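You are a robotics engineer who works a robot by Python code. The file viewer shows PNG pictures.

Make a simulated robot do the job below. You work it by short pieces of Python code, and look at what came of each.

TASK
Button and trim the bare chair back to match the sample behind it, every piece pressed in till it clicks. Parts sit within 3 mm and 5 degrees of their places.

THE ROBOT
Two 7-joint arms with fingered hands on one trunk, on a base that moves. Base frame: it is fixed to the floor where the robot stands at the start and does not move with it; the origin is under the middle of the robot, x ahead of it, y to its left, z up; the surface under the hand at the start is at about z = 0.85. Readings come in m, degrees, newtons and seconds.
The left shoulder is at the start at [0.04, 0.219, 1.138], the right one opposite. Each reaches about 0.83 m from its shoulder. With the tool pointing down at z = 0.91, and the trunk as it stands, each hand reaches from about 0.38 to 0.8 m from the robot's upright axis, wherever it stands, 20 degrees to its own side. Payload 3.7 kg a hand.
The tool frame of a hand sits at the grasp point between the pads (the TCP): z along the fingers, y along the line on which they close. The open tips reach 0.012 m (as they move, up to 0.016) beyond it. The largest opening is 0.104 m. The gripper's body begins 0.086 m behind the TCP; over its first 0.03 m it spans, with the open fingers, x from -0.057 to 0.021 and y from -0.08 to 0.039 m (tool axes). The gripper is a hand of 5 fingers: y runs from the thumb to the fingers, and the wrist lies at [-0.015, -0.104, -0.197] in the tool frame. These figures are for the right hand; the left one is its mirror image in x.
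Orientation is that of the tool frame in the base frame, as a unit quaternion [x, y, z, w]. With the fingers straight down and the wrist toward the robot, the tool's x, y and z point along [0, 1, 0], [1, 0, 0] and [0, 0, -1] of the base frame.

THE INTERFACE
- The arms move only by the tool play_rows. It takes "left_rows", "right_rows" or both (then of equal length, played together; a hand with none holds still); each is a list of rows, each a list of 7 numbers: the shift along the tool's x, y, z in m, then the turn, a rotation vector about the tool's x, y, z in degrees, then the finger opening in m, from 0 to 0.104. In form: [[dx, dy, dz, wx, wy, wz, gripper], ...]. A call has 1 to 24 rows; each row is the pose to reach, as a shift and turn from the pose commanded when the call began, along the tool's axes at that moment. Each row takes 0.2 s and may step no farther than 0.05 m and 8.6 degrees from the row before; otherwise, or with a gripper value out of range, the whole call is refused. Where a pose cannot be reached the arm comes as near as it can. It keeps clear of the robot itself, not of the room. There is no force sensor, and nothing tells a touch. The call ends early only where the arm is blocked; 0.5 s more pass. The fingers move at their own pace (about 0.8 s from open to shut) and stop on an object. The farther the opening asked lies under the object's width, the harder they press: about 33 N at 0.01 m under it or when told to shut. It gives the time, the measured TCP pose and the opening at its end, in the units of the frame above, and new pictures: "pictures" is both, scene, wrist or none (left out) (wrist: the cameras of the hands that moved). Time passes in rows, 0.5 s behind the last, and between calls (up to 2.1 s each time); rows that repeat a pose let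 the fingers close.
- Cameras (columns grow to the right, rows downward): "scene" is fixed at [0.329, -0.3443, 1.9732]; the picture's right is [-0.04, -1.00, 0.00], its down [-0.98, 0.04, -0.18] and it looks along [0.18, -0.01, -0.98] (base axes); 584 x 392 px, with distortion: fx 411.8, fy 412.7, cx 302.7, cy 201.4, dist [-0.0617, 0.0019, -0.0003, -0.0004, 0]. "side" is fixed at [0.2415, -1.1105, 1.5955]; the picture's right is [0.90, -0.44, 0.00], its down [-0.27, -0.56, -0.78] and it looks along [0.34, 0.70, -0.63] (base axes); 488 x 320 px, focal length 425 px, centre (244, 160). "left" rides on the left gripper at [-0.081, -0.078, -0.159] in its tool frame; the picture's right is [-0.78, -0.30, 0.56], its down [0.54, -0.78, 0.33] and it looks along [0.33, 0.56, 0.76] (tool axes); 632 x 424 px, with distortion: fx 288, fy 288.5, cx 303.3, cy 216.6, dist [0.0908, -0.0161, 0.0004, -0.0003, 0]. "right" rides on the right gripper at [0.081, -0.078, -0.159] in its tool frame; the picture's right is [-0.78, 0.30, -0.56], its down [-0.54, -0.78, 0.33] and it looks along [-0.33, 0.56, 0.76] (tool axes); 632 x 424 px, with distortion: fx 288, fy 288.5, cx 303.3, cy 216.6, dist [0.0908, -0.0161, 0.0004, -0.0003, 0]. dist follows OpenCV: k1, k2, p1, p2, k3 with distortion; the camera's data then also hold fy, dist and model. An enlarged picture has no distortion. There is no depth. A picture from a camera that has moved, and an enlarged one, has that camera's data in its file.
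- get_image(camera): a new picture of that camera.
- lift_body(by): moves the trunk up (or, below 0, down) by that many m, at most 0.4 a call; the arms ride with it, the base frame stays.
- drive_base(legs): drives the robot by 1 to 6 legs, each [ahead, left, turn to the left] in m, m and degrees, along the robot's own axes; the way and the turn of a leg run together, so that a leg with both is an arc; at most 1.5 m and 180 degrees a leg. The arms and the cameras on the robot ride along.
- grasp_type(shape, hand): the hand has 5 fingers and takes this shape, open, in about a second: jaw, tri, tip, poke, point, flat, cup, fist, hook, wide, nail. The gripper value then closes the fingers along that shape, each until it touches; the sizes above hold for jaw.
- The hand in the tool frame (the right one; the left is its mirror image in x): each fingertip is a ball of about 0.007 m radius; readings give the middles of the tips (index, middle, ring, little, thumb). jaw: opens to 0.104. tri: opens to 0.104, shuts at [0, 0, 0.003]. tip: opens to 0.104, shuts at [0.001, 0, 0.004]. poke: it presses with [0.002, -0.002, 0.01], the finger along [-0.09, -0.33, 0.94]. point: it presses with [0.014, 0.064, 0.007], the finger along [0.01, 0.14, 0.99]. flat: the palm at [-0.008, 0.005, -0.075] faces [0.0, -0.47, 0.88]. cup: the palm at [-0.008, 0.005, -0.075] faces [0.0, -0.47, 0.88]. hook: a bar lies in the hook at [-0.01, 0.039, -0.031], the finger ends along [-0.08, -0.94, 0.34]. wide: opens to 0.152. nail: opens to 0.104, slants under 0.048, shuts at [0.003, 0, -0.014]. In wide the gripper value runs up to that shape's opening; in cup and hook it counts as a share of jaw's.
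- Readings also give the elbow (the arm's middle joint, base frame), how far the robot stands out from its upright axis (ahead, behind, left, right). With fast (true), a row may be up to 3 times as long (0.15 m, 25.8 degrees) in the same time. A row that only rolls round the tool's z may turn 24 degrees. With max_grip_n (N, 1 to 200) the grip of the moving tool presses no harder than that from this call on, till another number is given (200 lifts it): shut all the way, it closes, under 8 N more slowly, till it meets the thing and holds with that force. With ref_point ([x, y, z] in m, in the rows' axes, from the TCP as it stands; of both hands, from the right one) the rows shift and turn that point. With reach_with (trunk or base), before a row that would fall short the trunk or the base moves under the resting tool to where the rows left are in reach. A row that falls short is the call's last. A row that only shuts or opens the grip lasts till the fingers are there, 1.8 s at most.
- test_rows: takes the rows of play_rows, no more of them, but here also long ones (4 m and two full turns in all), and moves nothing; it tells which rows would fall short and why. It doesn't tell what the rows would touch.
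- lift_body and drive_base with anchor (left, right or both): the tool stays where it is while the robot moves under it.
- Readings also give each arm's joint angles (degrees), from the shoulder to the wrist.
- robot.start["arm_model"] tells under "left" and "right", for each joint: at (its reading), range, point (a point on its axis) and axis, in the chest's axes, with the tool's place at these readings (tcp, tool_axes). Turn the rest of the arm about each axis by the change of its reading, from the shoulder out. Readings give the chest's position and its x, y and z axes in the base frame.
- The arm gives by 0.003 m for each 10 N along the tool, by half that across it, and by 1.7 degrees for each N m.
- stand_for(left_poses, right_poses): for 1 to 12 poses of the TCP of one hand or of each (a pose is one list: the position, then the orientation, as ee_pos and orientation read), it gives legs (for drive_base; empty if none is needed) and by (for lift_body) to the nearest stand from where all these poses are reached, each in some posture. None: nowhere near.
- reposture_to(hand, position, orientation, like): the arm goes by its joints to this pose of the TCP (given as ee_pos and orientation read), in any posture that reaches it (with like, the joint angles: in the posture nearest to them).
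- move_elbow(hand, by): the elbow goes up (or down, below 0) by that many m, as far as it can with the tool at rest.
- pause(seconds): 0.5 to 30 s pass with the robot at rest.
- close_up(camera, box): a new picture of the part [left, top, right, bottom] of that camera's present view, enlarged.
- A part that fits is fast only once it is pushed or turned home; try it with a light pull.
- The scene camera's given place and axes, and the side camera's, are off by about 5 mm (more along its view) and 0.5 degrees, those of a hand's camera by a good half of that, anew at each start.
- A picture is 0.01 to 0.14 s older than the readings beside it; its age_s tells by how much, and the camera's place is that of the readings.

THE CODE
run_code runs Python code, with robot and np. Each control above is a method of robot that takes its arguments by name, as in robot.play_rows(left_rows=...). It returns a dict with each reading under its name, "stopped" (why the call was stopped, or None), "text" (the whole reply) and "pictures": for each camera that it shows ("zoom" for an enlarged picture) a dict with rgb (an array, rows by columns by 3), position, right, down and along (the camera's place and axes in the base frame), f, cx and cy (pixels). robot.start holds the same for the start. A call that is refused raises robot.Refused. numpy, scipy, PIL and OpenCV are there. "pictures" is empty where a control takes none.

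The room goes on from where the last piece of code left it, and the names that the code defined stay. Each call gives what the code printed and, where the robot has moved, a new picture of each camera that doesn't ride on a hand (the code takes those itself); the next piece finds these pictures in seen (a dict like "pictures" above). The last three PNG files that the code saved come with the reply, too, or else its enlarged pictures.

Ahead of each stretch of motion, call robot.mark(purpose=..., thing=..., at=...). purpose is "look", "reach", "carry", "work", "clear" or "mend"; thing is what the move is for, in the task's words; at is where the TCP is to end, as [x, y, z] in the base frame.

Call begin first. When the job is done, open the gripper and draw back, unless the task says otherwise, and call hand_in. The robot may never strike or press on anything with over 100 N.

Request:
begin()

```text
The code runs in /workdir/runs/start0.
time_s: 0.0
left_ee_pos: [0.4711, 0.0135, 1.1727]
left_orientation: [0.706, 0.708, 0.0, 0.0]
left_gripper_width: 0.1036
left_shape: jaw
left_fingertips: [[-0.0063, 0.0579, 0.0027], [0.0117, 0.0587, 0.0044], [0.0276, 0.0599, 0.0], [0.0429, 0.0565, -0.0189], [-0.0002, -0.0587, 0.0013]]
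left_joint angles: [111.7, 18.0, -72.4, 95.5, 76.3, -103.7, 73.7]
left_elbow: [0.3251, 0.2993, 1.255]
right_ee_pos: [0.4613, -0.3346, 1.16]
right_orientation: [0.708, 0.706, 0.0, 0.0]
right_gripper_width: 0.1039
right_shape: jaw
right_fingertips: [[0.0064, 0.0577, 0.0027], [-0.0106, 0.059, 0.0043], [-0.0279, 0.0593, 0.0], [-0.0426, 0.0568, -0.0196], [-0.0001, -0.0585, 0.0017]]
right_joint angles: [87.0, 60.8, -40.5, 105.4, -105.0, 107.0, -145.8]
right_elbow: [0.205, -0.4876, 1.1433]
trunk travel left (down, up): [-0.375, 0.096]
robot x, y, heading: [0.0037, -0.0005, 0.2]
stands out: [0.547, 0.359, 0.363, 0.569]
chest position: [0.0009, -0.002, 1.1404]
chest axes: [[1.0, 0.0, -0.0023], [0.0, 1.0, 0.0017], [0.0023, -0.0017, 1.0]]
at 0 s; pictures: scene, side
```

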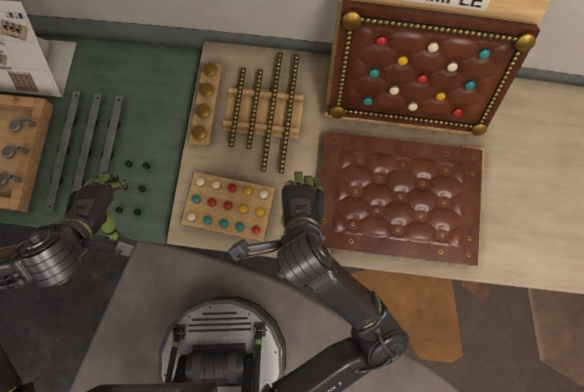

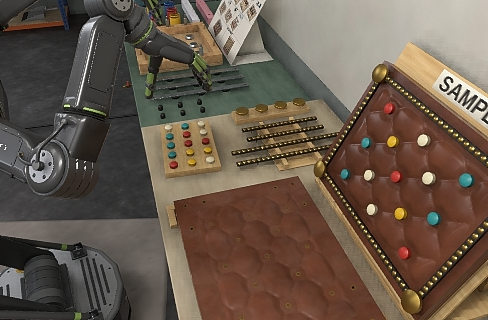

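```python
print(robot.start.keys())
print(robot.start['text'])
print(robot.start['arm_model'])
for k,v in robot.start['pictures'].items():
    print(k,{a:b for a,b in v.items() if a!='rgb'})
from PIL import Image
r=robot.close_up(camera='scene',box=[320,0,550,150]); z=r['pictures']['zoom']; print({a:b for a,b in z.items() if a!='rgb'}, z['rgb'].shape)
Image.fromarray(z['rgb']).save('a.png')
r=robot.close_up(camera='scene',box=[305,120,505,275]); z=r['pictures']['zoom']; Image.fromarray(z['rgb']).save('b.png')
r=robot.close_up(camera='scene',box=[165,35,335,255]); z=r['pictures']['zoom']; Image.fromarray(z['rgb']).save('c.png')
```

```text
dict_keys(['stopped', 'text', 'time_s', 'left_ee_pos', 'left_orientation', 'left_gripper_width', 'left_shape', 'left_fingertips', 'left_joint angles', 'left_elbow', 'right_ee_pos', 'right_orientation', 'right_gripper_width', 'right_shape', 'right_fingertips', 'right_joint angles', 'right_elbow', 'trunk travel left (down, up)', 'robot x, y, heading', 'stands out', 'chest position', 'chest axes', 'pictures', 'arm_model'])
time_s: 0.0
left_ee_pos: [0.4711, 0.0135, 1.1727]
left_orientation: [0.706, 0.708, 0.0, 0.0]
left_gripper_width: 0.1036
left_shape: jaw
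left_fingertips: [[-0.0063, 0.0579, 0.0027], [0.0117, 0.0587, 0.0044], [0.0276, 0.0599, 0.0], [0.0429, 0.0565, -0.0189], [-0.0002, -0.0587, 0.0013]]
left_joint angles: [111.7, 18.0, -72.4, 95.5, 76.3, -103.7, 73.7]
left_elbow: [0.3251, 0.2993, 1.255]
right_ee_pos: [0.4613, -0.3346, 1.16]
right_orientation: [0.708, 0.706, 0.0, 0.0]
right_gripper_width: 0.1039
right_shape: jaw
right_fingertips: [[0.0064, 0.0577, 0.0027], [-0.0106, 0.059, 0.0043], [-0.0279, 0.0593, 0.0], [-0.0426, 0.0568, -0.0196], [-0.0001, -0.0585, 0.0017]]
right_joint angles: [87.0, 60.8, -40.5, 105.4, -105.0, 107.0, -145.8]
right_elbow: [0.205, -0.4876, 1.1433]
trunk travel left (down, up): [-0.375, 0.096]
robot x, y, heading: [0.0037, -0.0005, 0.2]
stands out: [0.547, 0.359, 0.363, 0.569]
chest position: [0.0009, -0.002, 1.1404]
chest axes: [[1.0, 0.0, -0.0023], [0.0, 1.0, 0.0017], [0.0023, -0.0017, 1.0]]
{'left': {'at': [111.66, 17.96, -72.35, 95.5, 76.27, -103.71, 73.7], 'range': [[-66.0, 170.0], [-23.0, 147.0], [-147.0, 147.0], [2.0, 144.0], [-164.0, 164.0], [-115.0, 115.0], [-172.0, 172.0]], 'point': [[0.0374, 0.1526, -0.0027], [0.0374, 0.2211, -0.0028], [0.1214, 0.2505, 0.0307], [0.3207, 0.301, 0.1169], [0.3456, 0.2181, 0.158], [0.3605, 0.0327, 0.229], [0.3938, 0.0326, 0.1852]], 'axis': [[0.0, -1.0, 0.0017], [-0.3713, 0.0016, 0.9285], [-0.8833, -0.309, -0.3527], [0.4406, -0.2898, -0.8496], [-0.0748, 0.9313, -0.3565], [-0.7644, -0.2831, -0.5792], [-0.6044, 0.002, 0.7967]], 'slides': [False, False, False, False, False, False, False], 'tcp': [0.4656, 0.0172, 0.0322], 'tool_axes': [[-0.0009, 1.0, -0.0032], [1.0, 0.0009, 0.0032], [0.0032, -0.0032, -1.0]]}, 'right': {'at': [86.99, 60.81, -40.55, 105.42, -104.95, 107.0, -145.81], 'range': [[-66.0, 170.0], [-23.0, 147.0], [-147.0, 147.0], [2.0, 144.0], [-164.0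, 164.0], [-115.0, 115.0], [-172.0, 172.0]], 'point': [[0.0374, -0.1487, -0.0022], [0.0374, -0.2172, -0.0021], [0.0837, -0.3003, -0.0043], [0.204, -0.4878, 0.0052], [0.2591, -0.4524, 0.0752], [0.3494, -0.3451, 0.2165], [0.3826, -0.3452, 0.1727]], 'axis': [[0.0, -1.0, 0.0017], [-0.0501, -0.0017, -0.9987], [0.4872, -0.873, -0.0229], [-0.63, -0.3695, 0.6831], [0.4535, 0.5391, 0.7098], [-0.4466, 0.8266, -0.3425], [0.605, -0.003, -0.7962]], 'slides': [False, False, False, False, False, False, False], 'tcp': [0.4546, -0.3308, 0.0196], 'tool_axes': [[0.001, 1.0, -0.003], [1.0, -0.001, 0.004], [0.004, -0.003, -1.0]]}}
scene {'position': array([ 0.329 , -0.3443,  1.9732]), 'right': array([-0.0357, -0.9994,  0.    ]), 'down': array([-0.9831,  0.0351, -0.1797]), 'along': array([ 0.1796, -0.0064, -0.9837]), 'f': 411.8, 'cx': 302.7, 'cy': 201.4, 'fy': 412.7, 'dist': array([-0.0617,  0.0019, -0.0003, -0.0004,  0.    ]), 'model': 'radial', 'age_s': 0.115}
right {'position': array([ 0.3806, -0.2532,  1.3191]), 'right': array([ 0.2961, -0.7762,  0.5566]), 'down': array([-0.7778, -0.5342, -0.3311]), 'along': array([ 0.5543, -0.3349, -0.7619]), 'f': 288.0, 'cx': 303.3, 'cy': 216.6, 'fy': 288.5, 'dist': array([ 0.0908, -0.0161,  0.0004, -0.0003,  0.    ]), 'model': 'radial', 'age_s': 0.113}
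left {'position': array([ 0.395 , -0.0681,  1.3326]), 'right': array([-0.2967, -0.7765, -0.5559]), 'down': array([-0.7782,  0.534 , -0.3306]), 'along': array([ 0.5536,  0.3345, -0.7627]), 'f': 288.0, 'cx': 303.3, 'cy': 216.6, 'fy': 288.5, 'dist': array([ 0.0908, -0.0161,  0.0004, -0.0003,  0.    ]), 'model': 'radial', 'age_s': 0.114}
side {'position': array([ 0.2415, -1.1105,  1.5955]), 'right': array([ 0.8992, -0.4374,  0.    ]), 'down': array([-0.2744, -0.564 , -0.7788]), 'along': array([ 0.3407,  0.7004, -0.6272]), 'f': 424.7, 'cx': 244.0, 'cy': 160.0, 'age_s': 0.109}
{'position': array([ 0.329 , -0.3443,  1.9732]), 'right': array([-0.0357, -0.9994,  0.    ]), 'down': array([-0.9831,  0.0351, -0.1797]), 'along': array([ 0.1796, -0.0064, -0.9837]), 'f': 1001.0, 'cx': -42.2, 'cy': 512.2, 'age_s': 0.115} (391, 584, 3)
at 0 s; pictures: a.png, b.png, c.png
```

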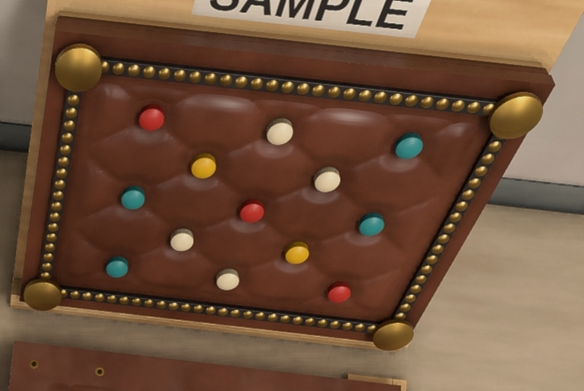

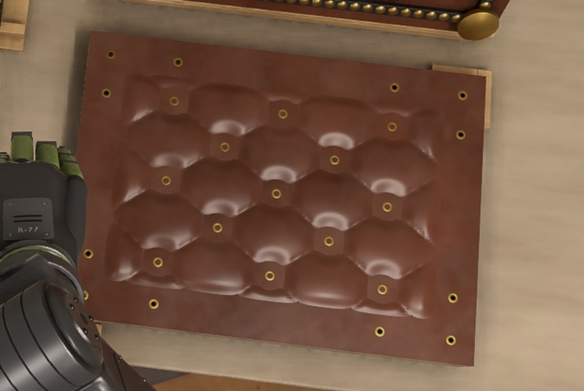

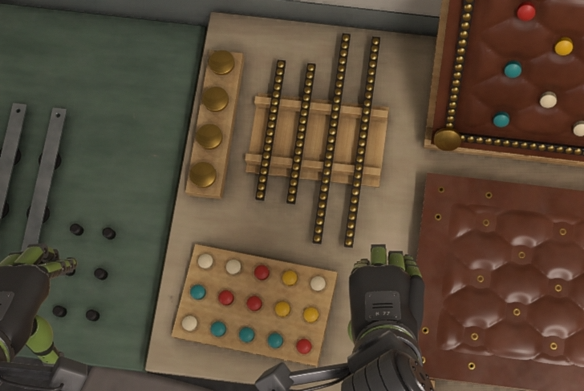

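```python
import cv2
def sv(p,name,scale=1):
    im=p['rgb'] if isinstance(p,dict) else p
    im=Image.fromarray(np.asarray(im).astype(np.uint8))
    if scale!=1: im=im.resize((int(im.width*scale),int(im.height*scale)),Image.LANCZOS)
    im.save(name)
S0=robot.start['pictures']
sv(S0['right'],'a.png',1.5); sv(S0['left'],'b.png',1.5)
r=robot.close_up(camera='side',box=[150,90,340,200]); sv(r['pictures']['zoom'],'c.png',1.7)
```

```text
at 0 s; pictures: a.png, b.png, c.png
```

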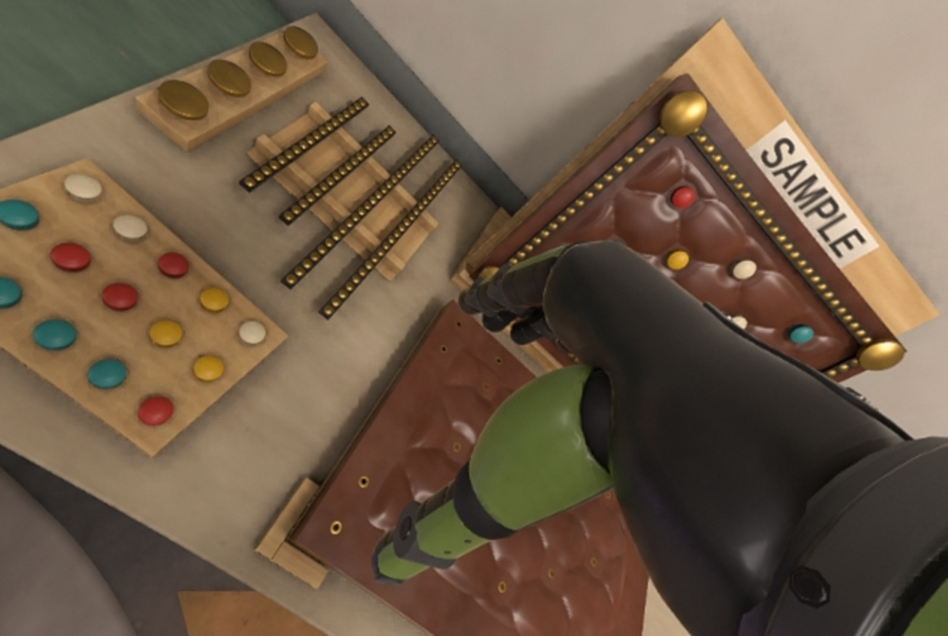

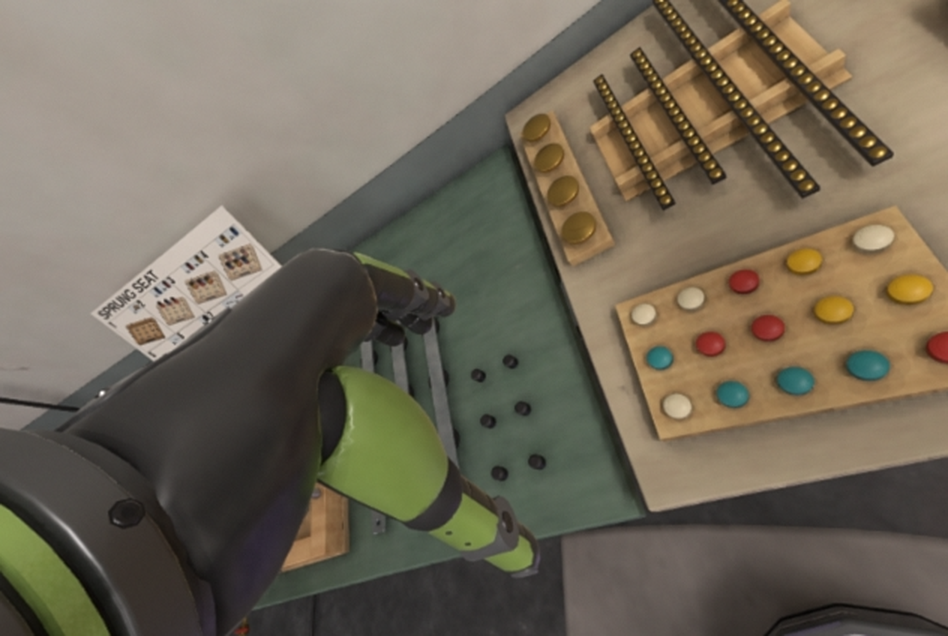

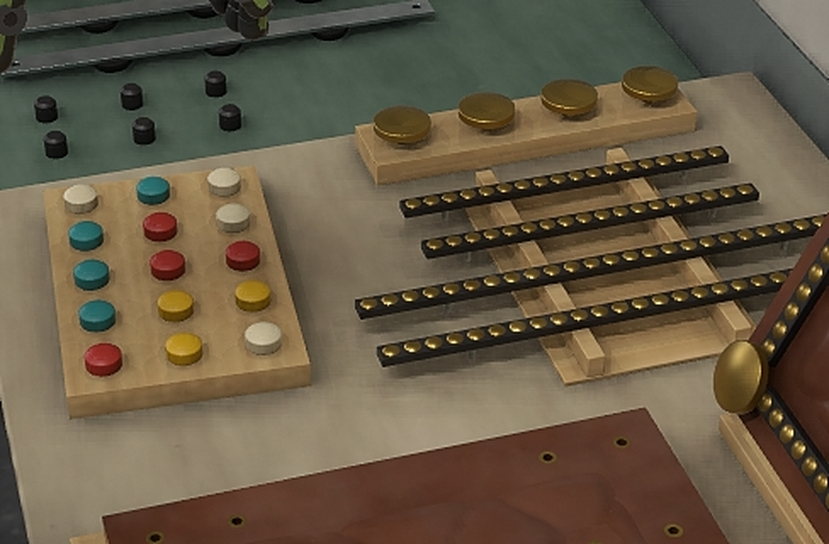

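```python
def zoom(cam,box,name=None,scale=1):
    r=robot.close_up(camera=cam,box=[int(b) for b in box]); z=r['pictures']['zoom']
    if name: sv(z,name,scale)
    return z
z1=zoom('side',[225,92,310,148],'a.png',2)
z2=zoom('side',[225,125,310,181],'b.png',2)
z3=zoom('side',[150,115,235,181],'c.png',2)
```

```text
at 0 s; pictures: a.png, b.png, c.png
```

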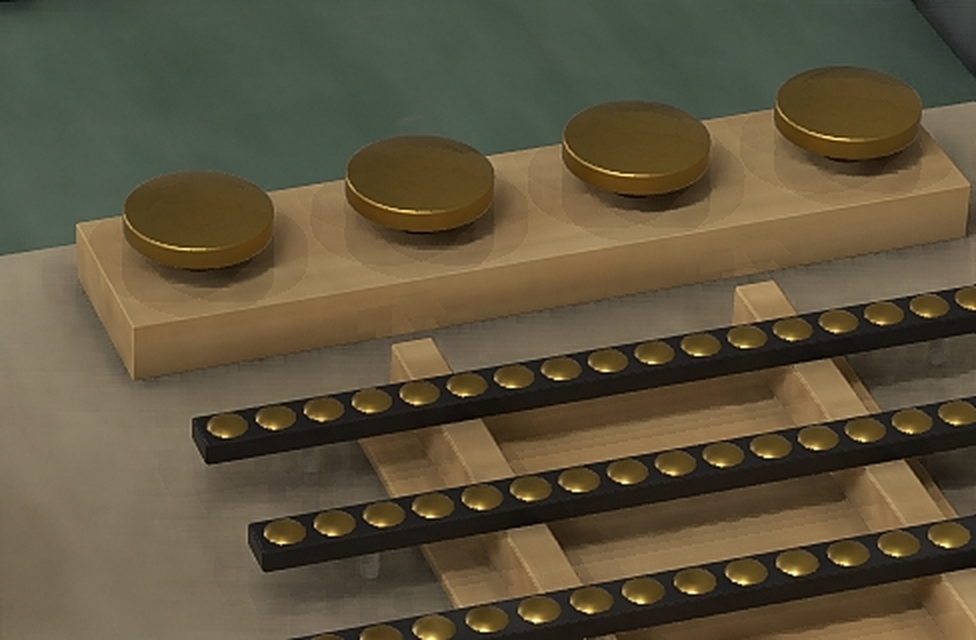

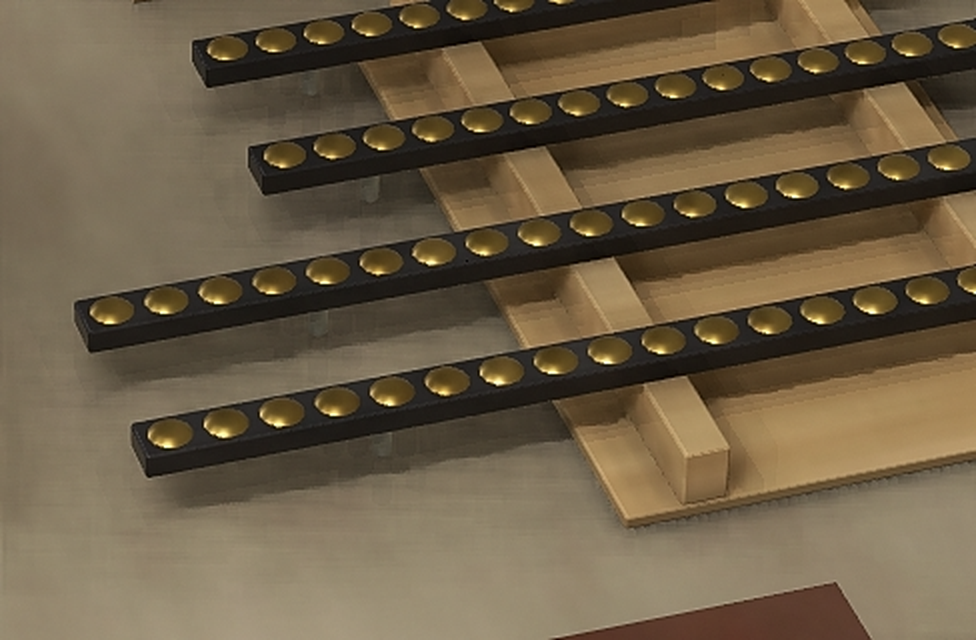

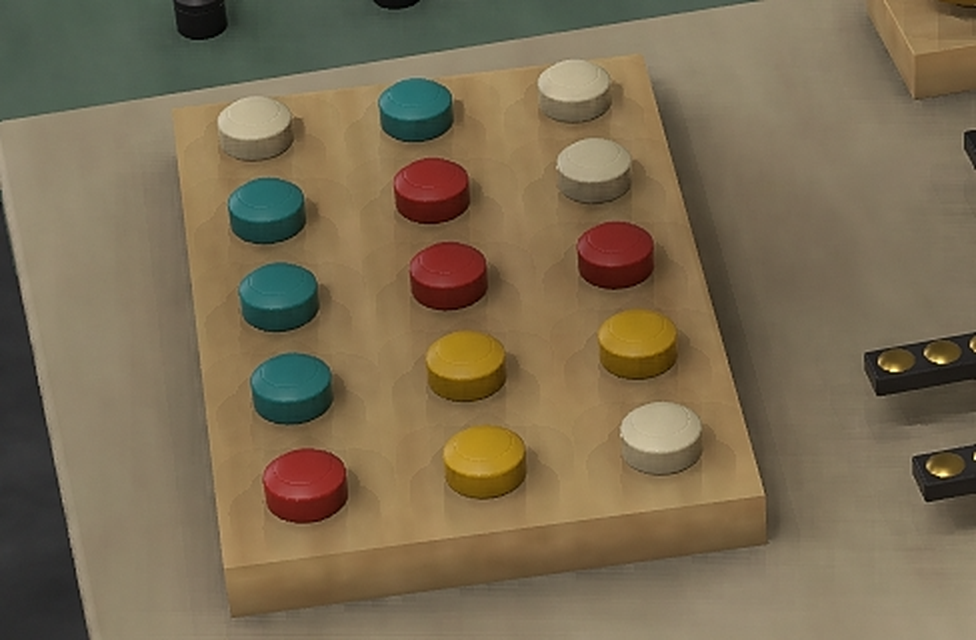

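```python
z1=zoom('right',[80,0,230,105],'a.png',1.6)
z2=zoom('right',[150,60,330,220],'b.png',1.6)
z3=zoom('left',[390,0,610,150],'c.png',1.6)
```

```text
at 0 s; pictures: a.png, b.png, c.png
```

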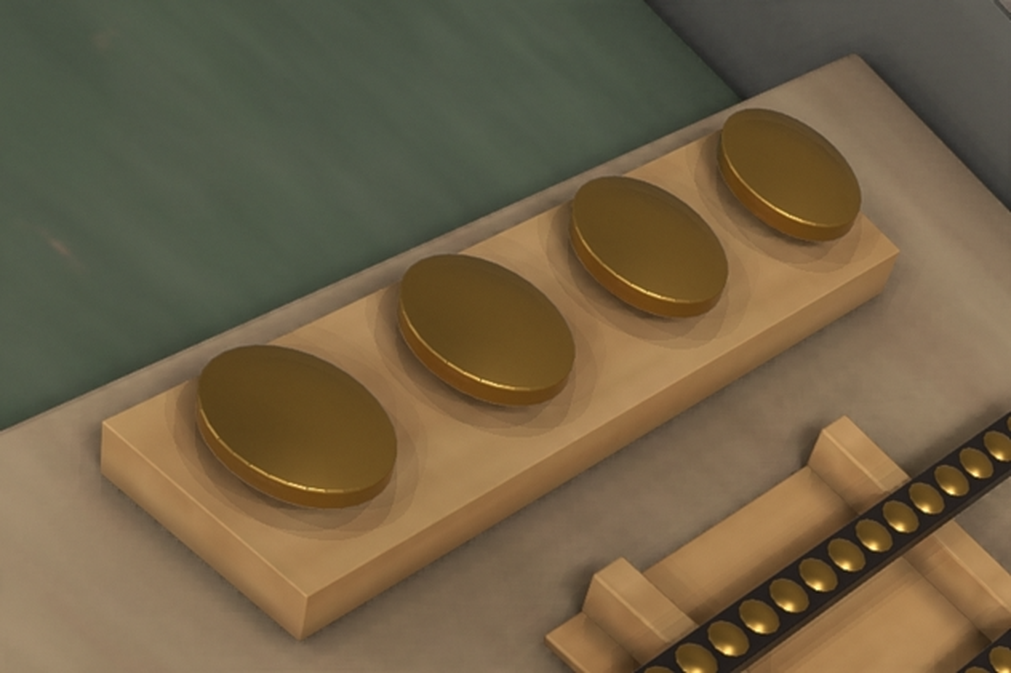

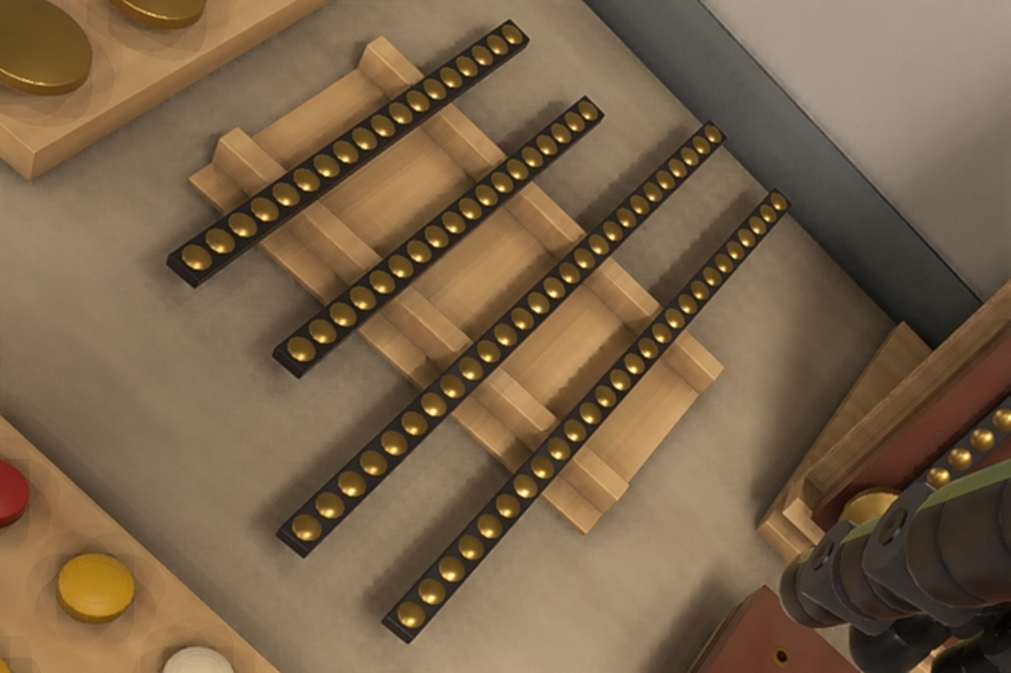

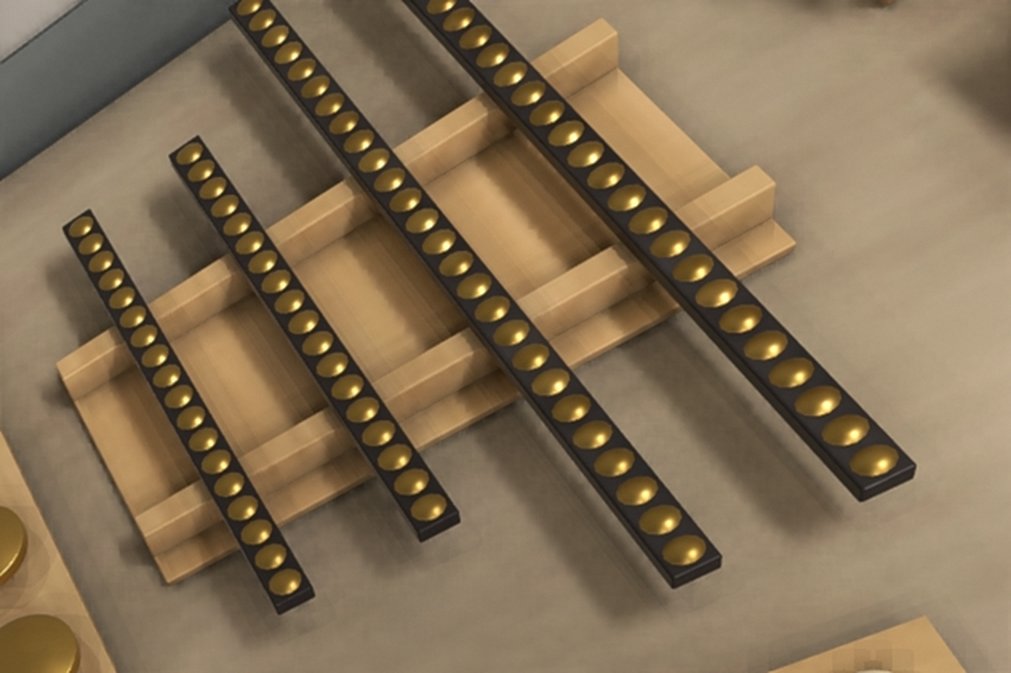

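```python
from scipy.spatial.transform import Rotation as Rot
from scipy.optimize import least_squares
def camR(c):
    R=np.array([c['right'],c['down'],c['along']]).T
    u,s,vt=np.linalg.svd(R); return u@vt
def proj(c,P):
    P=np.atleast_2d(P); q=(P-c['position'])@camR(c)
    x=q[:,0]/q[:,2]; y=q[:,1]/q[:,2]
    if 'dist' in c and c['dist'] is not None:
        k1,k2,p1,p2,k3=c['dist']; r2=x*x+y*y; d=1+k1*r2+k2*r2*r2+k3*r2**3
        x,y=x*d+2*p1*x*y+p2*(r2+2*x*x), y*d+p1*(r2+2*y*y)+2*p2*x*y
    return np.stack([c['f']*x+c['cx'],c.get('fy',c['f'])*y+c['cy']],1)
def norm(c,uv):
    uv=np.atleast_2d(np.array(uv,float))
    if 'dist' in c and c['dist'] is not None:
        K=np.array([[c['f'],0,c['cx']],[0,c.get('fy',c['f']),c['cy']],[0,0,1]])
        return cv2.undistortPointsIter(uv[:,None,:],K,np.array(c['dist']),None,None,(3,50,1e-9))[:,0,:]
    return np.stack([(uv[:,0]-c['cx'])/c['f'],(uv[:,1]-c['cy'])/c.get('fy',c['f'])],1)
def rays(c,uv):
    n=norm(c,uv); d=np.c_[n,np.ones(len(n))]@camR(c).T
    return d/np.linalg.norm(d,axis=1)[:,None]
def onz(c,uv,z):
    d=rays(c,uv); t=(z-c['position'][2])/d[:,2]
    return c['position']+d*t[:,None]
def tri(obs):
    A=np.zeros((3,3)); b=np.zeros(3)
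    for c,uv in obs:
        d=rays(c,uv)[0]; M=np.eye(3)-np.outer(d,d); A+=M; b+=M@c['position']
    p=np.linalg.solve(A,b)
    return p,[np.linalg.norm(np.cross(rays(c,uv)[0],p-c['position'])) for c,uv in obs]
Zb_side=zoom('side',[165,165,365,320],'a.png',2)
Zb_scene=zoom('scene',[312,125,492,270],'b.png',1.8)
Zb_right=zoom('right',[160,190,450,424],'c.png',1.7)
for z in (Zb_side,Zb_scene,Zb_right): print(z['rgb'].shape,z['f'],z['cx'],z['cy'])
```

```text
(320, 488, 3) 876.9 200.6 -10.3
(391, 584, 3) 1096.5 23.4 206.1
(421, 632, 3) 538.1 312.8 49.5
at 0 s; pictures: a.png, b.png, c.png
```

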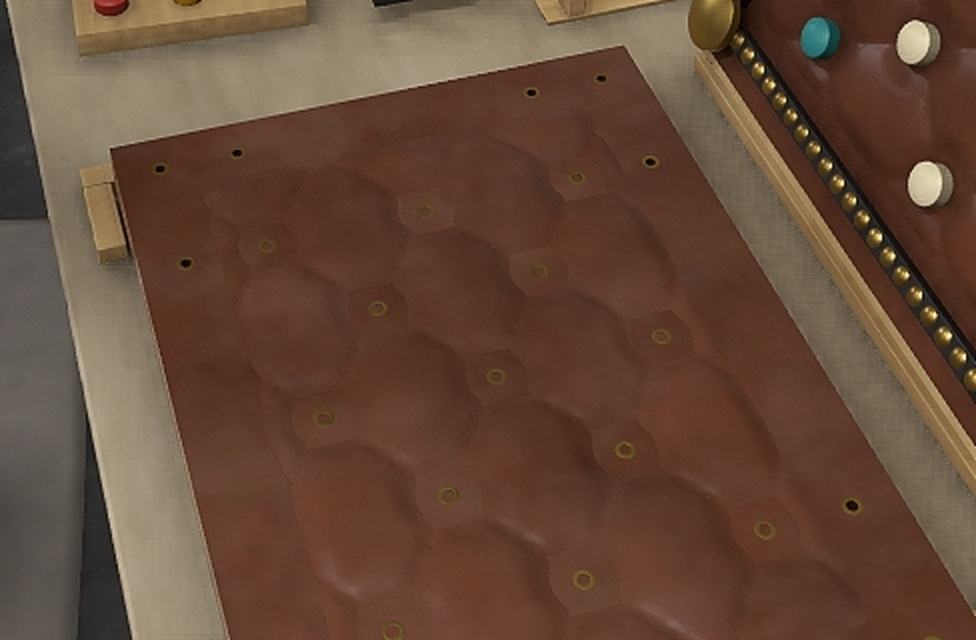

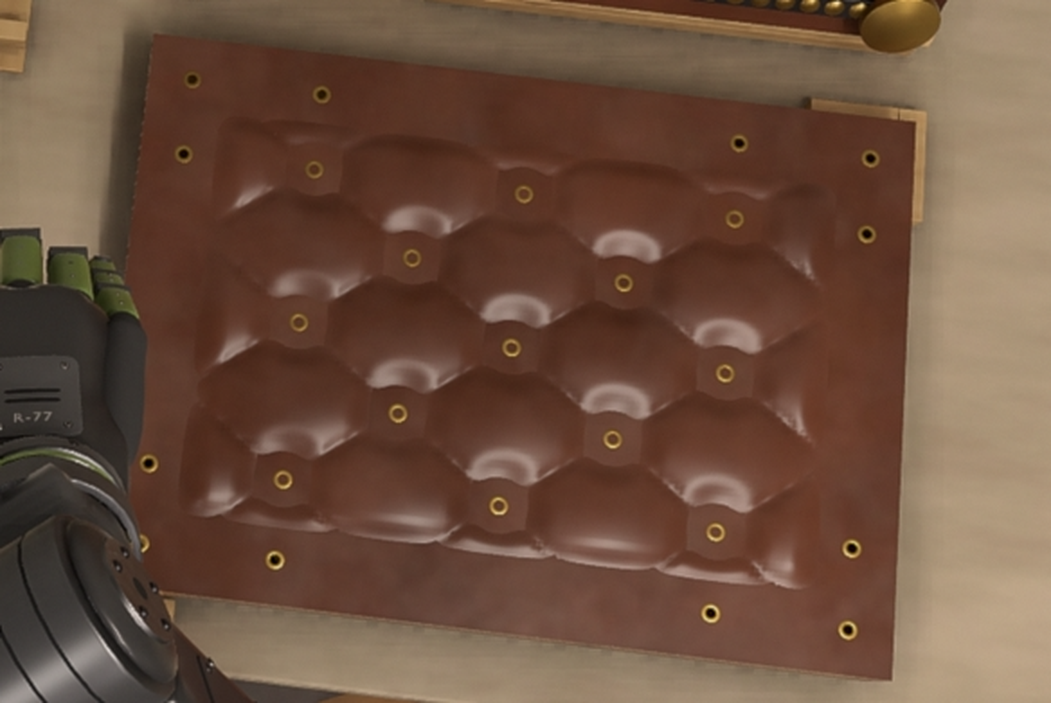

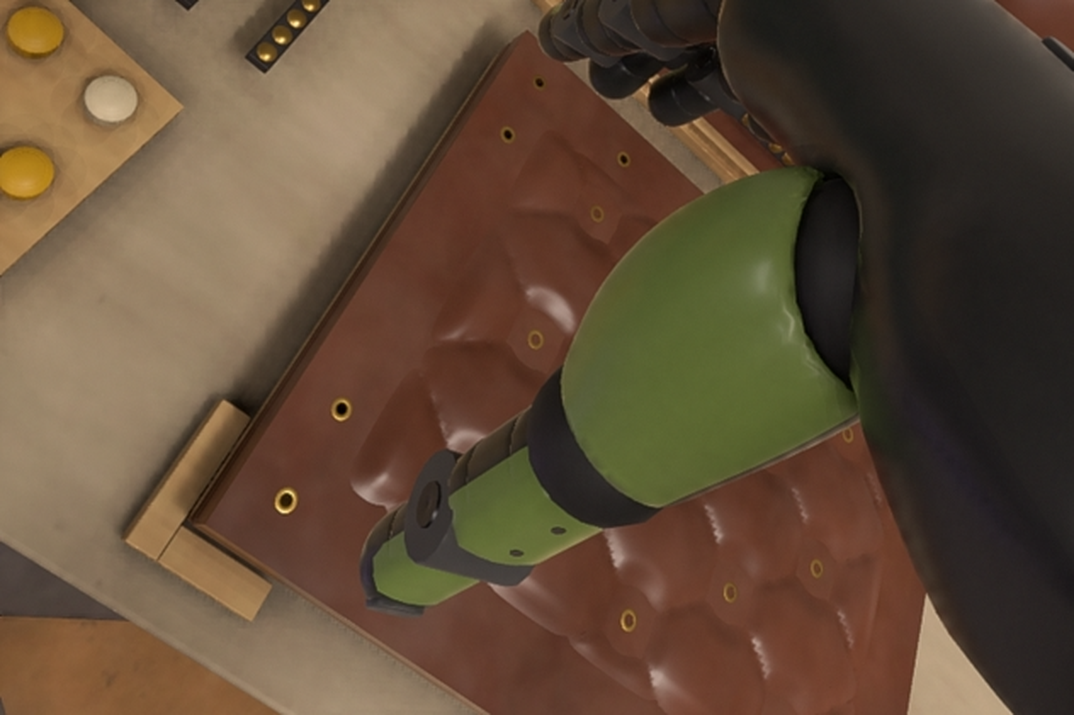

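```python
sc={'B11':(314,169),'B12':(524,194),'B13':(734,218),'B21':(412,258),'B22':(623,283),'B31':(299,322),'B32':(511,348),'B33':(725,373),'B41':(398,413),'B42':(612,439),'B51':(283,479),'B52':(499,506),'B53':(715,532),'CFL':(192,79),'CFR':(870,158),'CNL':(143,543),'CNR':(848,630),'FL':(322,94),'FR':(739,143),'NL':(275,560),'NR':(710,613),'LF':(183,154),'LN':(149,463),'RF':(866,234),'RN':(851,548)}
sd={'CNL':(160,169),'LN':(237,153),'LF':(531,92),'CFL':(601,78),'NL':(186,263),'FL':(650,161),'FR':(852,506),'B51':(266,246),'B31':(425,211),'B11':(576,177),'B41':(378,308),'B21':(539,271),'B52':(324,418),'B32':(496,377),'B12':(661,336),'B42':(449,495),'B22':(624,450),'B53':(393,630),'B33':(583,580),'B13':(764,530)}
rt={'CFL':(539,83),'LF':(507,134),'FL':(623,159),'B11':(597,214),'B31':(535,340),'LN':(341,409),'CNL':(286,500),'B52':(628,620),'B42':(729,592),'B33':(816,568),'B13':(847,435)}
rough={'scene':{k:norm(Zb_scene,(np.array(v)+.5)/1.8-.5)[0] for k,v in sc.items()},'side':{k:norm(Zb_side,(np.array(v)+.5)/2-.5)[0] for k,v in sd.items()},'right':{k:norm(Zb_right,(np.array(v)+.5)/1.7-.5)[0] for k,v in rt.items()}}
def ideal(c): return {'position':c['position'],'right':c['right'],'down':c['down'],'along':c['along'],'f':1.,'cx':0.,'cy':0.}
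for k in sc:
    obs=[(ideal(S0[c]),rough[c][k]) for c in rough if k in rough[c]]
    if len(obs)>1:
        p,e=tri(obs); print(k,p.round(4),np.round(e,4))
def n2pix(c,n):
    return proj(c,c['position']+camR(c)@np.array([n[0],n[1],1.]))[0]
def zoom_at(cam,c,uv,mag=6):
    H,W=c['rgb'].shape[:2]; w=W/mag; h=H/mag
    l=int(round(np.clip(uv[0]-w/2,0,W-w))); t=int(round(np.clip(uv[1]-h/2,0,H-h)))
    return zoom(cam,[l,t,min(W,l+int(np.ceil(w))),min(H,t+int(np.ceil(h)))])
def crop(z,uv,r):
    M=np.array([[1,0,r-uv[0]],[0,1,r-uv[1]]],float)
    return cv2.warpAffine(z['rgb'].astype(np.uint8),M,(2*r+1,2*r+1),flags=cv2.INTER_LINEAR,borderMode=cv2.BORDER_REPLICATE)
HZ={}
for cam in rough:
    for k,n in rough[cam].items():
        z=zoom_at(cam,S0[cam],n2pix(S0[cam],n)); HZ[cam,k]=(z,np.array([n[0]*z['f']+z['cx'],n[1]*z['f']+z['cy']]))
def mosaic(ims,nc):
    h,w=ims[0].shape[:2]; nr=(len(ims)+nc-1)//nc; M=np.zeros((nr*h,nc*w,3),np.uint8)
    for i,im in enumerate(ims): M[i//nc*h:(i//nc+1)*h,i%nc*w:(i%nc+1)*w]=im
    return M
sv(mosaic([crop(z,uv,24) for z,uv in HZ.values()],10),'a.png',2)
```

```text
B11 [ 0.6421 -0.5147  0.8812] [0.0037 0.0022 0.0037]
B12 [ 0.6241 -0.6322  0.8748] [0.0008 0.0008]
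B13 [ 0.6032 -0.7533  0.8821] [0.0045 0.0025 0.0036]
B21 [ 0.5887 -0.5652  0.875 ] [0.0009 0.0009]
B22 [ 0.5696 -0.6845  0.8743] [0.0006 0.0006]
B31 [ 0.5527 -0.5006  0.8802] [0.0033 0.0016 0.003 ]
B32 [ 0.5342 -0.6177  0.8744] [0.0006 0.0006]
B33 [ 0.5138 -0.7391  0.8819] [0.0042 0.0022 0.0034]
B41 [ 0.4991 -0.5508  0.8755] [0.0006 0.0006]
B42 [ 0.4789 -0.6721  0.8815] [0.0039 0.0019 0.003 ]
B51 [ 0.4633 -0.4838  0.8753] [0.0001 0.0001]
B52 [ 0.4436 -0.6055  0.8813] [0.0033 0.0015 0.0026]
B53 [ 0.4255 -0.7226  0.8757] [0.0004 0.0004]
CFL [ 0.6994 -0.4472  0.8802] [0.0037 0.0024 0.0041]
CNL [ 0.4304 -0.4049  0.879 ] [0.0012 0.0004 0.0011]
FL [ 0.6872 -0.5218  0.881 ] [0.0037 0.0024 0.0039]
FR [ 0.6505 -0.7593  0.8739] [0.001 0.001]
NL [ 0.4187 -0.4768  0.876 ] [0.0004 0.0004]
LF [ 0.6548 -0.4396  0.8799] [0.0036 0.0022 0.004 ]
LN [ 0.4753 -0.4113  0.8788] [0.0024 0.0009 0.0021]
at 0 s; pictures: a.png
```

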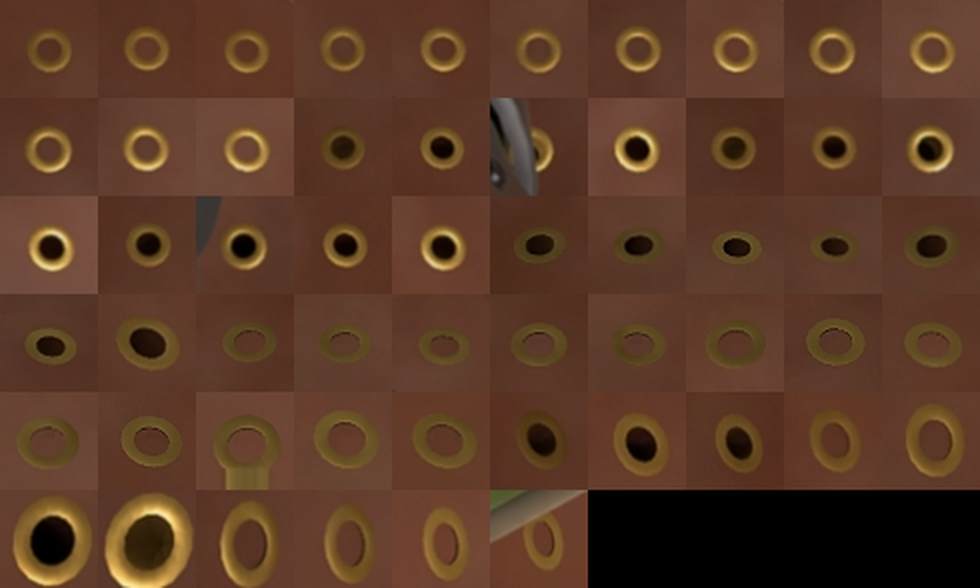

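```python
from scipy import ndimage as ndi
def ring_center(z,uv,r=26):
    im=crop(z,uv,r).astype(float); im=cv2.resize(im,None,fx=4,fy=4,interpolation=cv2.INTER_CUBIC)
    R,G,B=im[...,0],im[...,1],im[...,2]
    s=ndi.gaussian_filter((G-B)/(R+20),2.5)
    bg=np.median(np.r_[s[0],s[-1],s[:,0],s[:,-1]]); hi=np.percentile(s,97)
    m=s>(bg+hi)/2
    lab,n=ndi.label(m)
    if n==0: return None,None,im
    sz=ndi.sum(m,lab,range(1,n+1)); m=lab==(1+np.argmax(sz))
    cs,_=cv2.findContours(m.astype(np.uint8),cv2.RETR_EXTERNAL,cv2.CHAIN_APPROX_NONE)
    h=cv2.convexHull(cs[0]); mm=np.zeros(m.shape,np.uint8); cv2.fillPoly(mm,[h],1)
    cs,_=cv2.findContours(mm,cv2.RETR_EXTERNAL,cv2.CHAIN_APPROX_NONE)
    e=cv2.fitEllipse(cs[0]); im=np.clip(im,0,255).astype(np.uint8).copy(); cv2.ellipse(im,e,(0,255,0),1)
    c=(np.array(e[0])+.5)/4-.5-r+uv
    return c,np.array(e[1])/4,im
OBS={}; ims=[]
for (cam,k),(z,uv) in HZ.items():
    if (cam,k) in [('scene','CNL'),('side','B53'),('right','B13')]: continue
    c,ax,im=ring_center(z,uv); ims.append(cv2.resize(im,(106,106),interpolation=cv2.INTER_AREA))
    OBS[cam,k]=norm(z,c)[0]
    if cam=='scene': print(k,(ax/z['f']*1.09*1000).round(1),end='; ')
sv(mosaic(ims,10),'a.png')
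TZ={}
TZ['scene']=zoom('scene',[178,170,280,242],'b.png',1.7)
TZ['right']=zoom('right',[0,100,200,310],'c.png',1.7)
```

```text
B11 [ 9.9 10.3]; B12 [10.2 10.6]; B13 [10.2 10.7]; B21 [10.1 10.5]; B22 [10.2 10.7]; B31 [10.1 10.7]; B32 [10.3 10.9]; B33 [10.4 10.8]; B41 [10.4 11. ]; B42 [10.3 10.8]; B51 [10.6 10.9]; B52 [10.6 11. ]; B53 [10.5 11. ]; CFL [9.5 9.9]; CFR [ 9.9 10.5]; CNR [10.6 11.3]; FL [ 9.6 10.1]; FR [10.  10.5]; NL [10.6 10.8]; NR [10.5 11.2]; LF [ 9.9 10.1]; LN [10.4 11. ]; RF [10.1 10.7]; RN [10.3 11.1];
at 0 s; pictures: a.png, b.png, c.png
```

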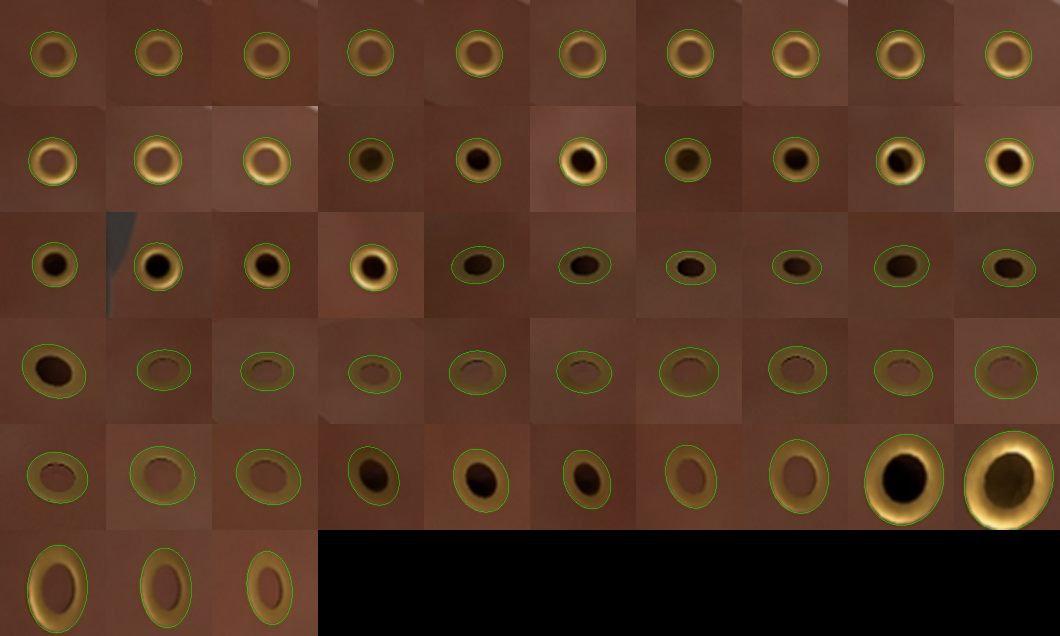

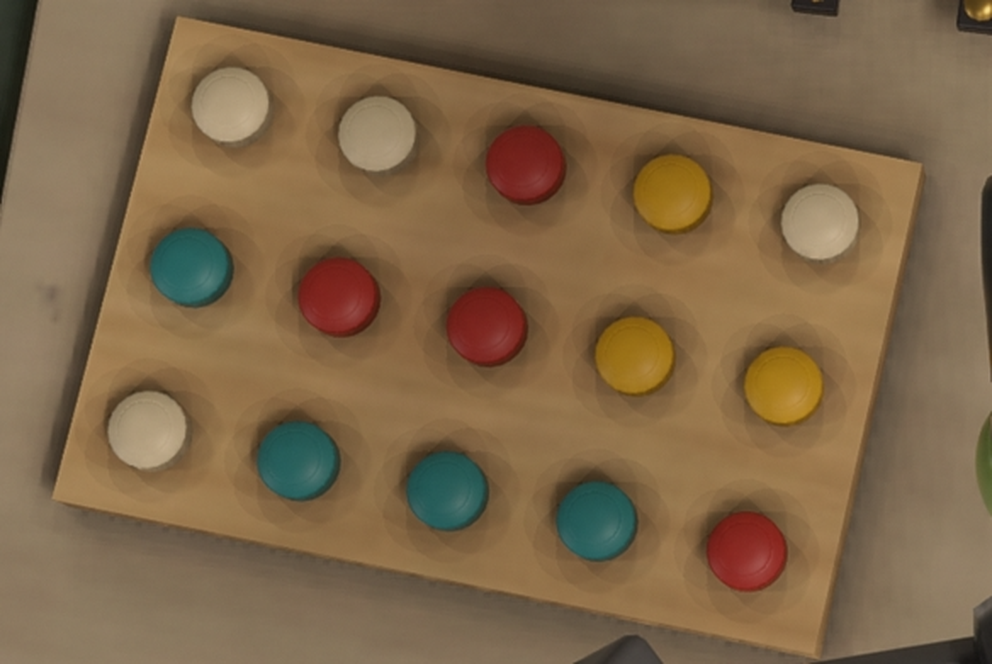

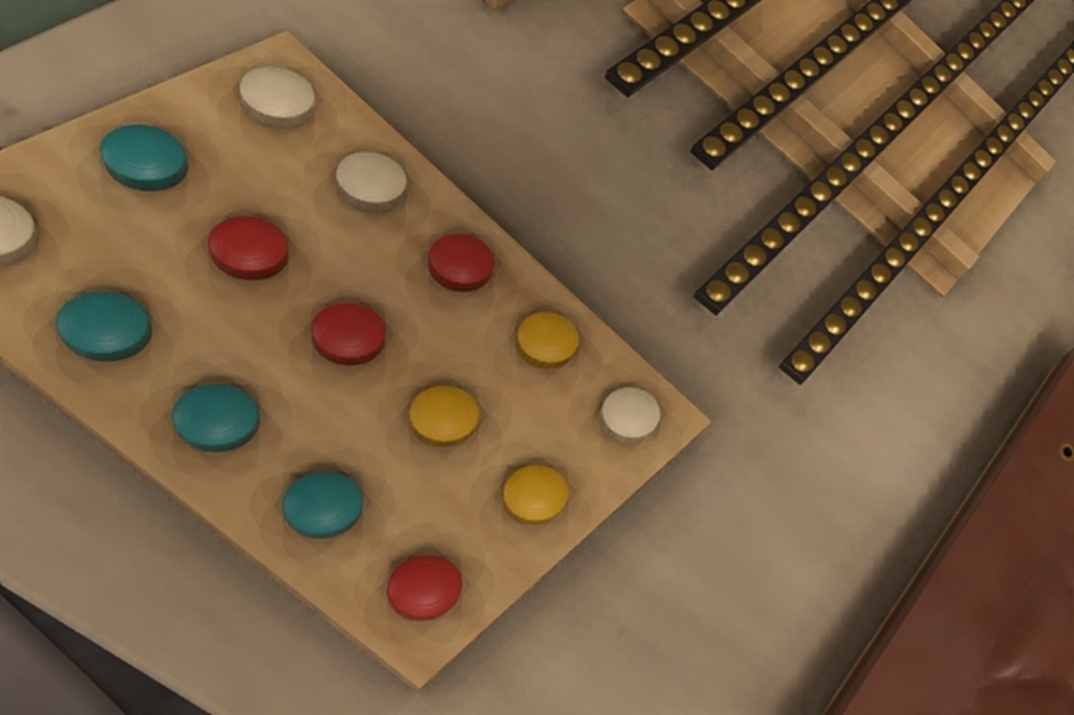

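```python
def N(z,uv,s): return norm(z,(np.array(uv,float)+.5)/s-.5)[0]
zs_tray=zoom('side',[150,115,235,181]); zs_cap=zoom('side',[225,92,310,148]); zs_str=zoom('side',[225,125,310,181])
zr_cap=zoom('right',[80,0,230,105]); zr_str=zoom('right',[150,60,330,220]); zl_str=zoom('left',[390,0,610,150])
R0={}
for k,uv in dict(TFL=(177,17),TFR=(922,163),TNL=(53,496),TNR=(818,657)).items(): R0['scene',k]=N(TZ['scene'],uv,1.7)
for k,uv in dict(TFL=(287,31),TFR=(709,421),TNR=(418,687)).items(): R0['right',k]=N(TZ['right'],uv,1.7)
for k,uv in dict(TFL=(616,303),TFR=(896,207),TNL=(660,438)).items(): R0['left',k]=N(S0['left'],uv,1.5)
for k,uv in dict(TNL=(174,107),TFL=(642,56),TFR=(763,494),TNR=(224,568)).items(): R0['side',k]=N(zs_tray,uv,2)
for k,uv in dict(KNL=(76,225),KNR=(133,327),KFR=(968,186),S1NL=(192,418),S1NR=(205,443),S2NL=(248,524),S2NR=(262,549)).items(): R0['side',k]=N(zs_cap,uv,2)
for k,uv in dict(S3NL=(74,301),S3NR=(88,329),S4NL=(131,424),S4NR=(146,454),PNR=(627,520),RNR=(727,450)).items(): R0['side',k]=N(zs_str,uv,2)
for k,uv in dict(KNL=(103,421),KNR=(305,594),KFR=(899,250)).items(): R0['right',k]=N(zr_cap,uv,1.6)
for k,uv in dict(S1NL=(167,258),S1NR=(194,279),S2NL=(273,349),S2NR=(300,370),S3NL=(277,529),S3NR=(305,551),S4NL=(382,617),S4NR=(409,638),PNR=(585,532),RNR=(628,483),S1FL=(510,20),S1FR=(529,37),S2FL=(585,96),S2FR=(604,114),S3FL=(708,120),S3FR=(725,136),S4FL=(774,188),S4FR=(790,204)).items(): R0['right',k]=N(zr_str,uv,1.6)
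for k,uv in dict(S1NL=(277,604),S1NR=(313,589),S2NL=(420,530),S2NR=(459,513),S3NL=(673,574),S3NR=(720,556),S4NL=(862,488),S4NR=(915,465),PNR=(795,242),RNR=(775,183),S1FL=(63,223),S1FR=(90,210),S2FL=(169,149),S2FR=(197,136)).items(): R0['left',k]=N(zl_str,uv,1.6)
names=sorted({k for c,k in R0})
P0={}
for k in names:
    obs=[(ideal(S0[c]),R0[c,k]) for c in S0 if (c,k) in R0]
    if len(obs)>1:
        p,e=tri(obs); P0[k]=p; print(k,p.round(4),np.round(e,4))
ZS1=zoom('scene',[185,45,310,125],'a.png',1.8)
ZS2=zoom('scene',[185,105,310,185],'b.png',1.8)
ZL1=zoom('left',[330,60,480,190],'c.png',1.7)
```

```text
KFR [ 0.9623 -0.1279  0.8559] [0.0062 0.0062]
KNL [ 0.725  -0.0294  0.8499] [0.0047 0.0047]
KNR [ 0.7163 -0.0859  0.8508] [0.0043 0.0043]
PNR [ 0.7237 -0.3505  0.8429] [0.0028 0.0026 0.0048]
RNR [ 0.7455 -0.3547  0.8584] [0.0065 0.0041 0.0026]
S1FL [ 0.9341 -0.1892  0.8782] [0.0009 0.0009]
S1FR [ 0.9311 -0.2008  0.8784] [0.0022 0.0022]
S1NL [ 0.7023 -0.1516  0.8662] [0.0036 0.0035 0.0046]
S1NR [ 0.7001 -0.1638  0.8663] [0.0041 0.0028 0.0045]
S2FL [ 0.9277 -0.2383  0.8774] [0.0004 0.0004]
S2FR [ 0.9281 -0.2505  0.8745] [0.0016 0.0016]
S2NL [ 0.6946 -0.2014  0.8663] [0.0034 0.0035 0.0046]
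S2NR [ 0.6923 -0.2138  0.8668] [0.0036 0.0026 0.0043]
S3NL [ 0.6272 -0.2417  0.8663] [0.0028 0.0041 0.0044]
S3NR [ 0.6249 -0.2542  0.8665] [0.0026 0.0031 0.0038]
S4NL [ 0.6192 -0.2915  0.8659] [0.0023 0.0038 0.0039]
S4NR [ 0.617  -0.3042  0.8665] [0.0022 0.0032 0.0036]
TFL [ 0.6316 -0.0534  0.8577] [0.0047 0.005  0.0059 0.0051]
TFR [ 0.5769 -0.2779  0.8574] [0.0034 0.0023 0.0036 0.0029]
TNL [ 0.4855 -0.0181  0.855 ] [0.0036 0.0043 0.0015]
TNR [ 0.429  -0.2409  0.853 ] [0.0017 0.0012 0.0005]
at 0 s; pictures: a.png, b.png, c.png
```

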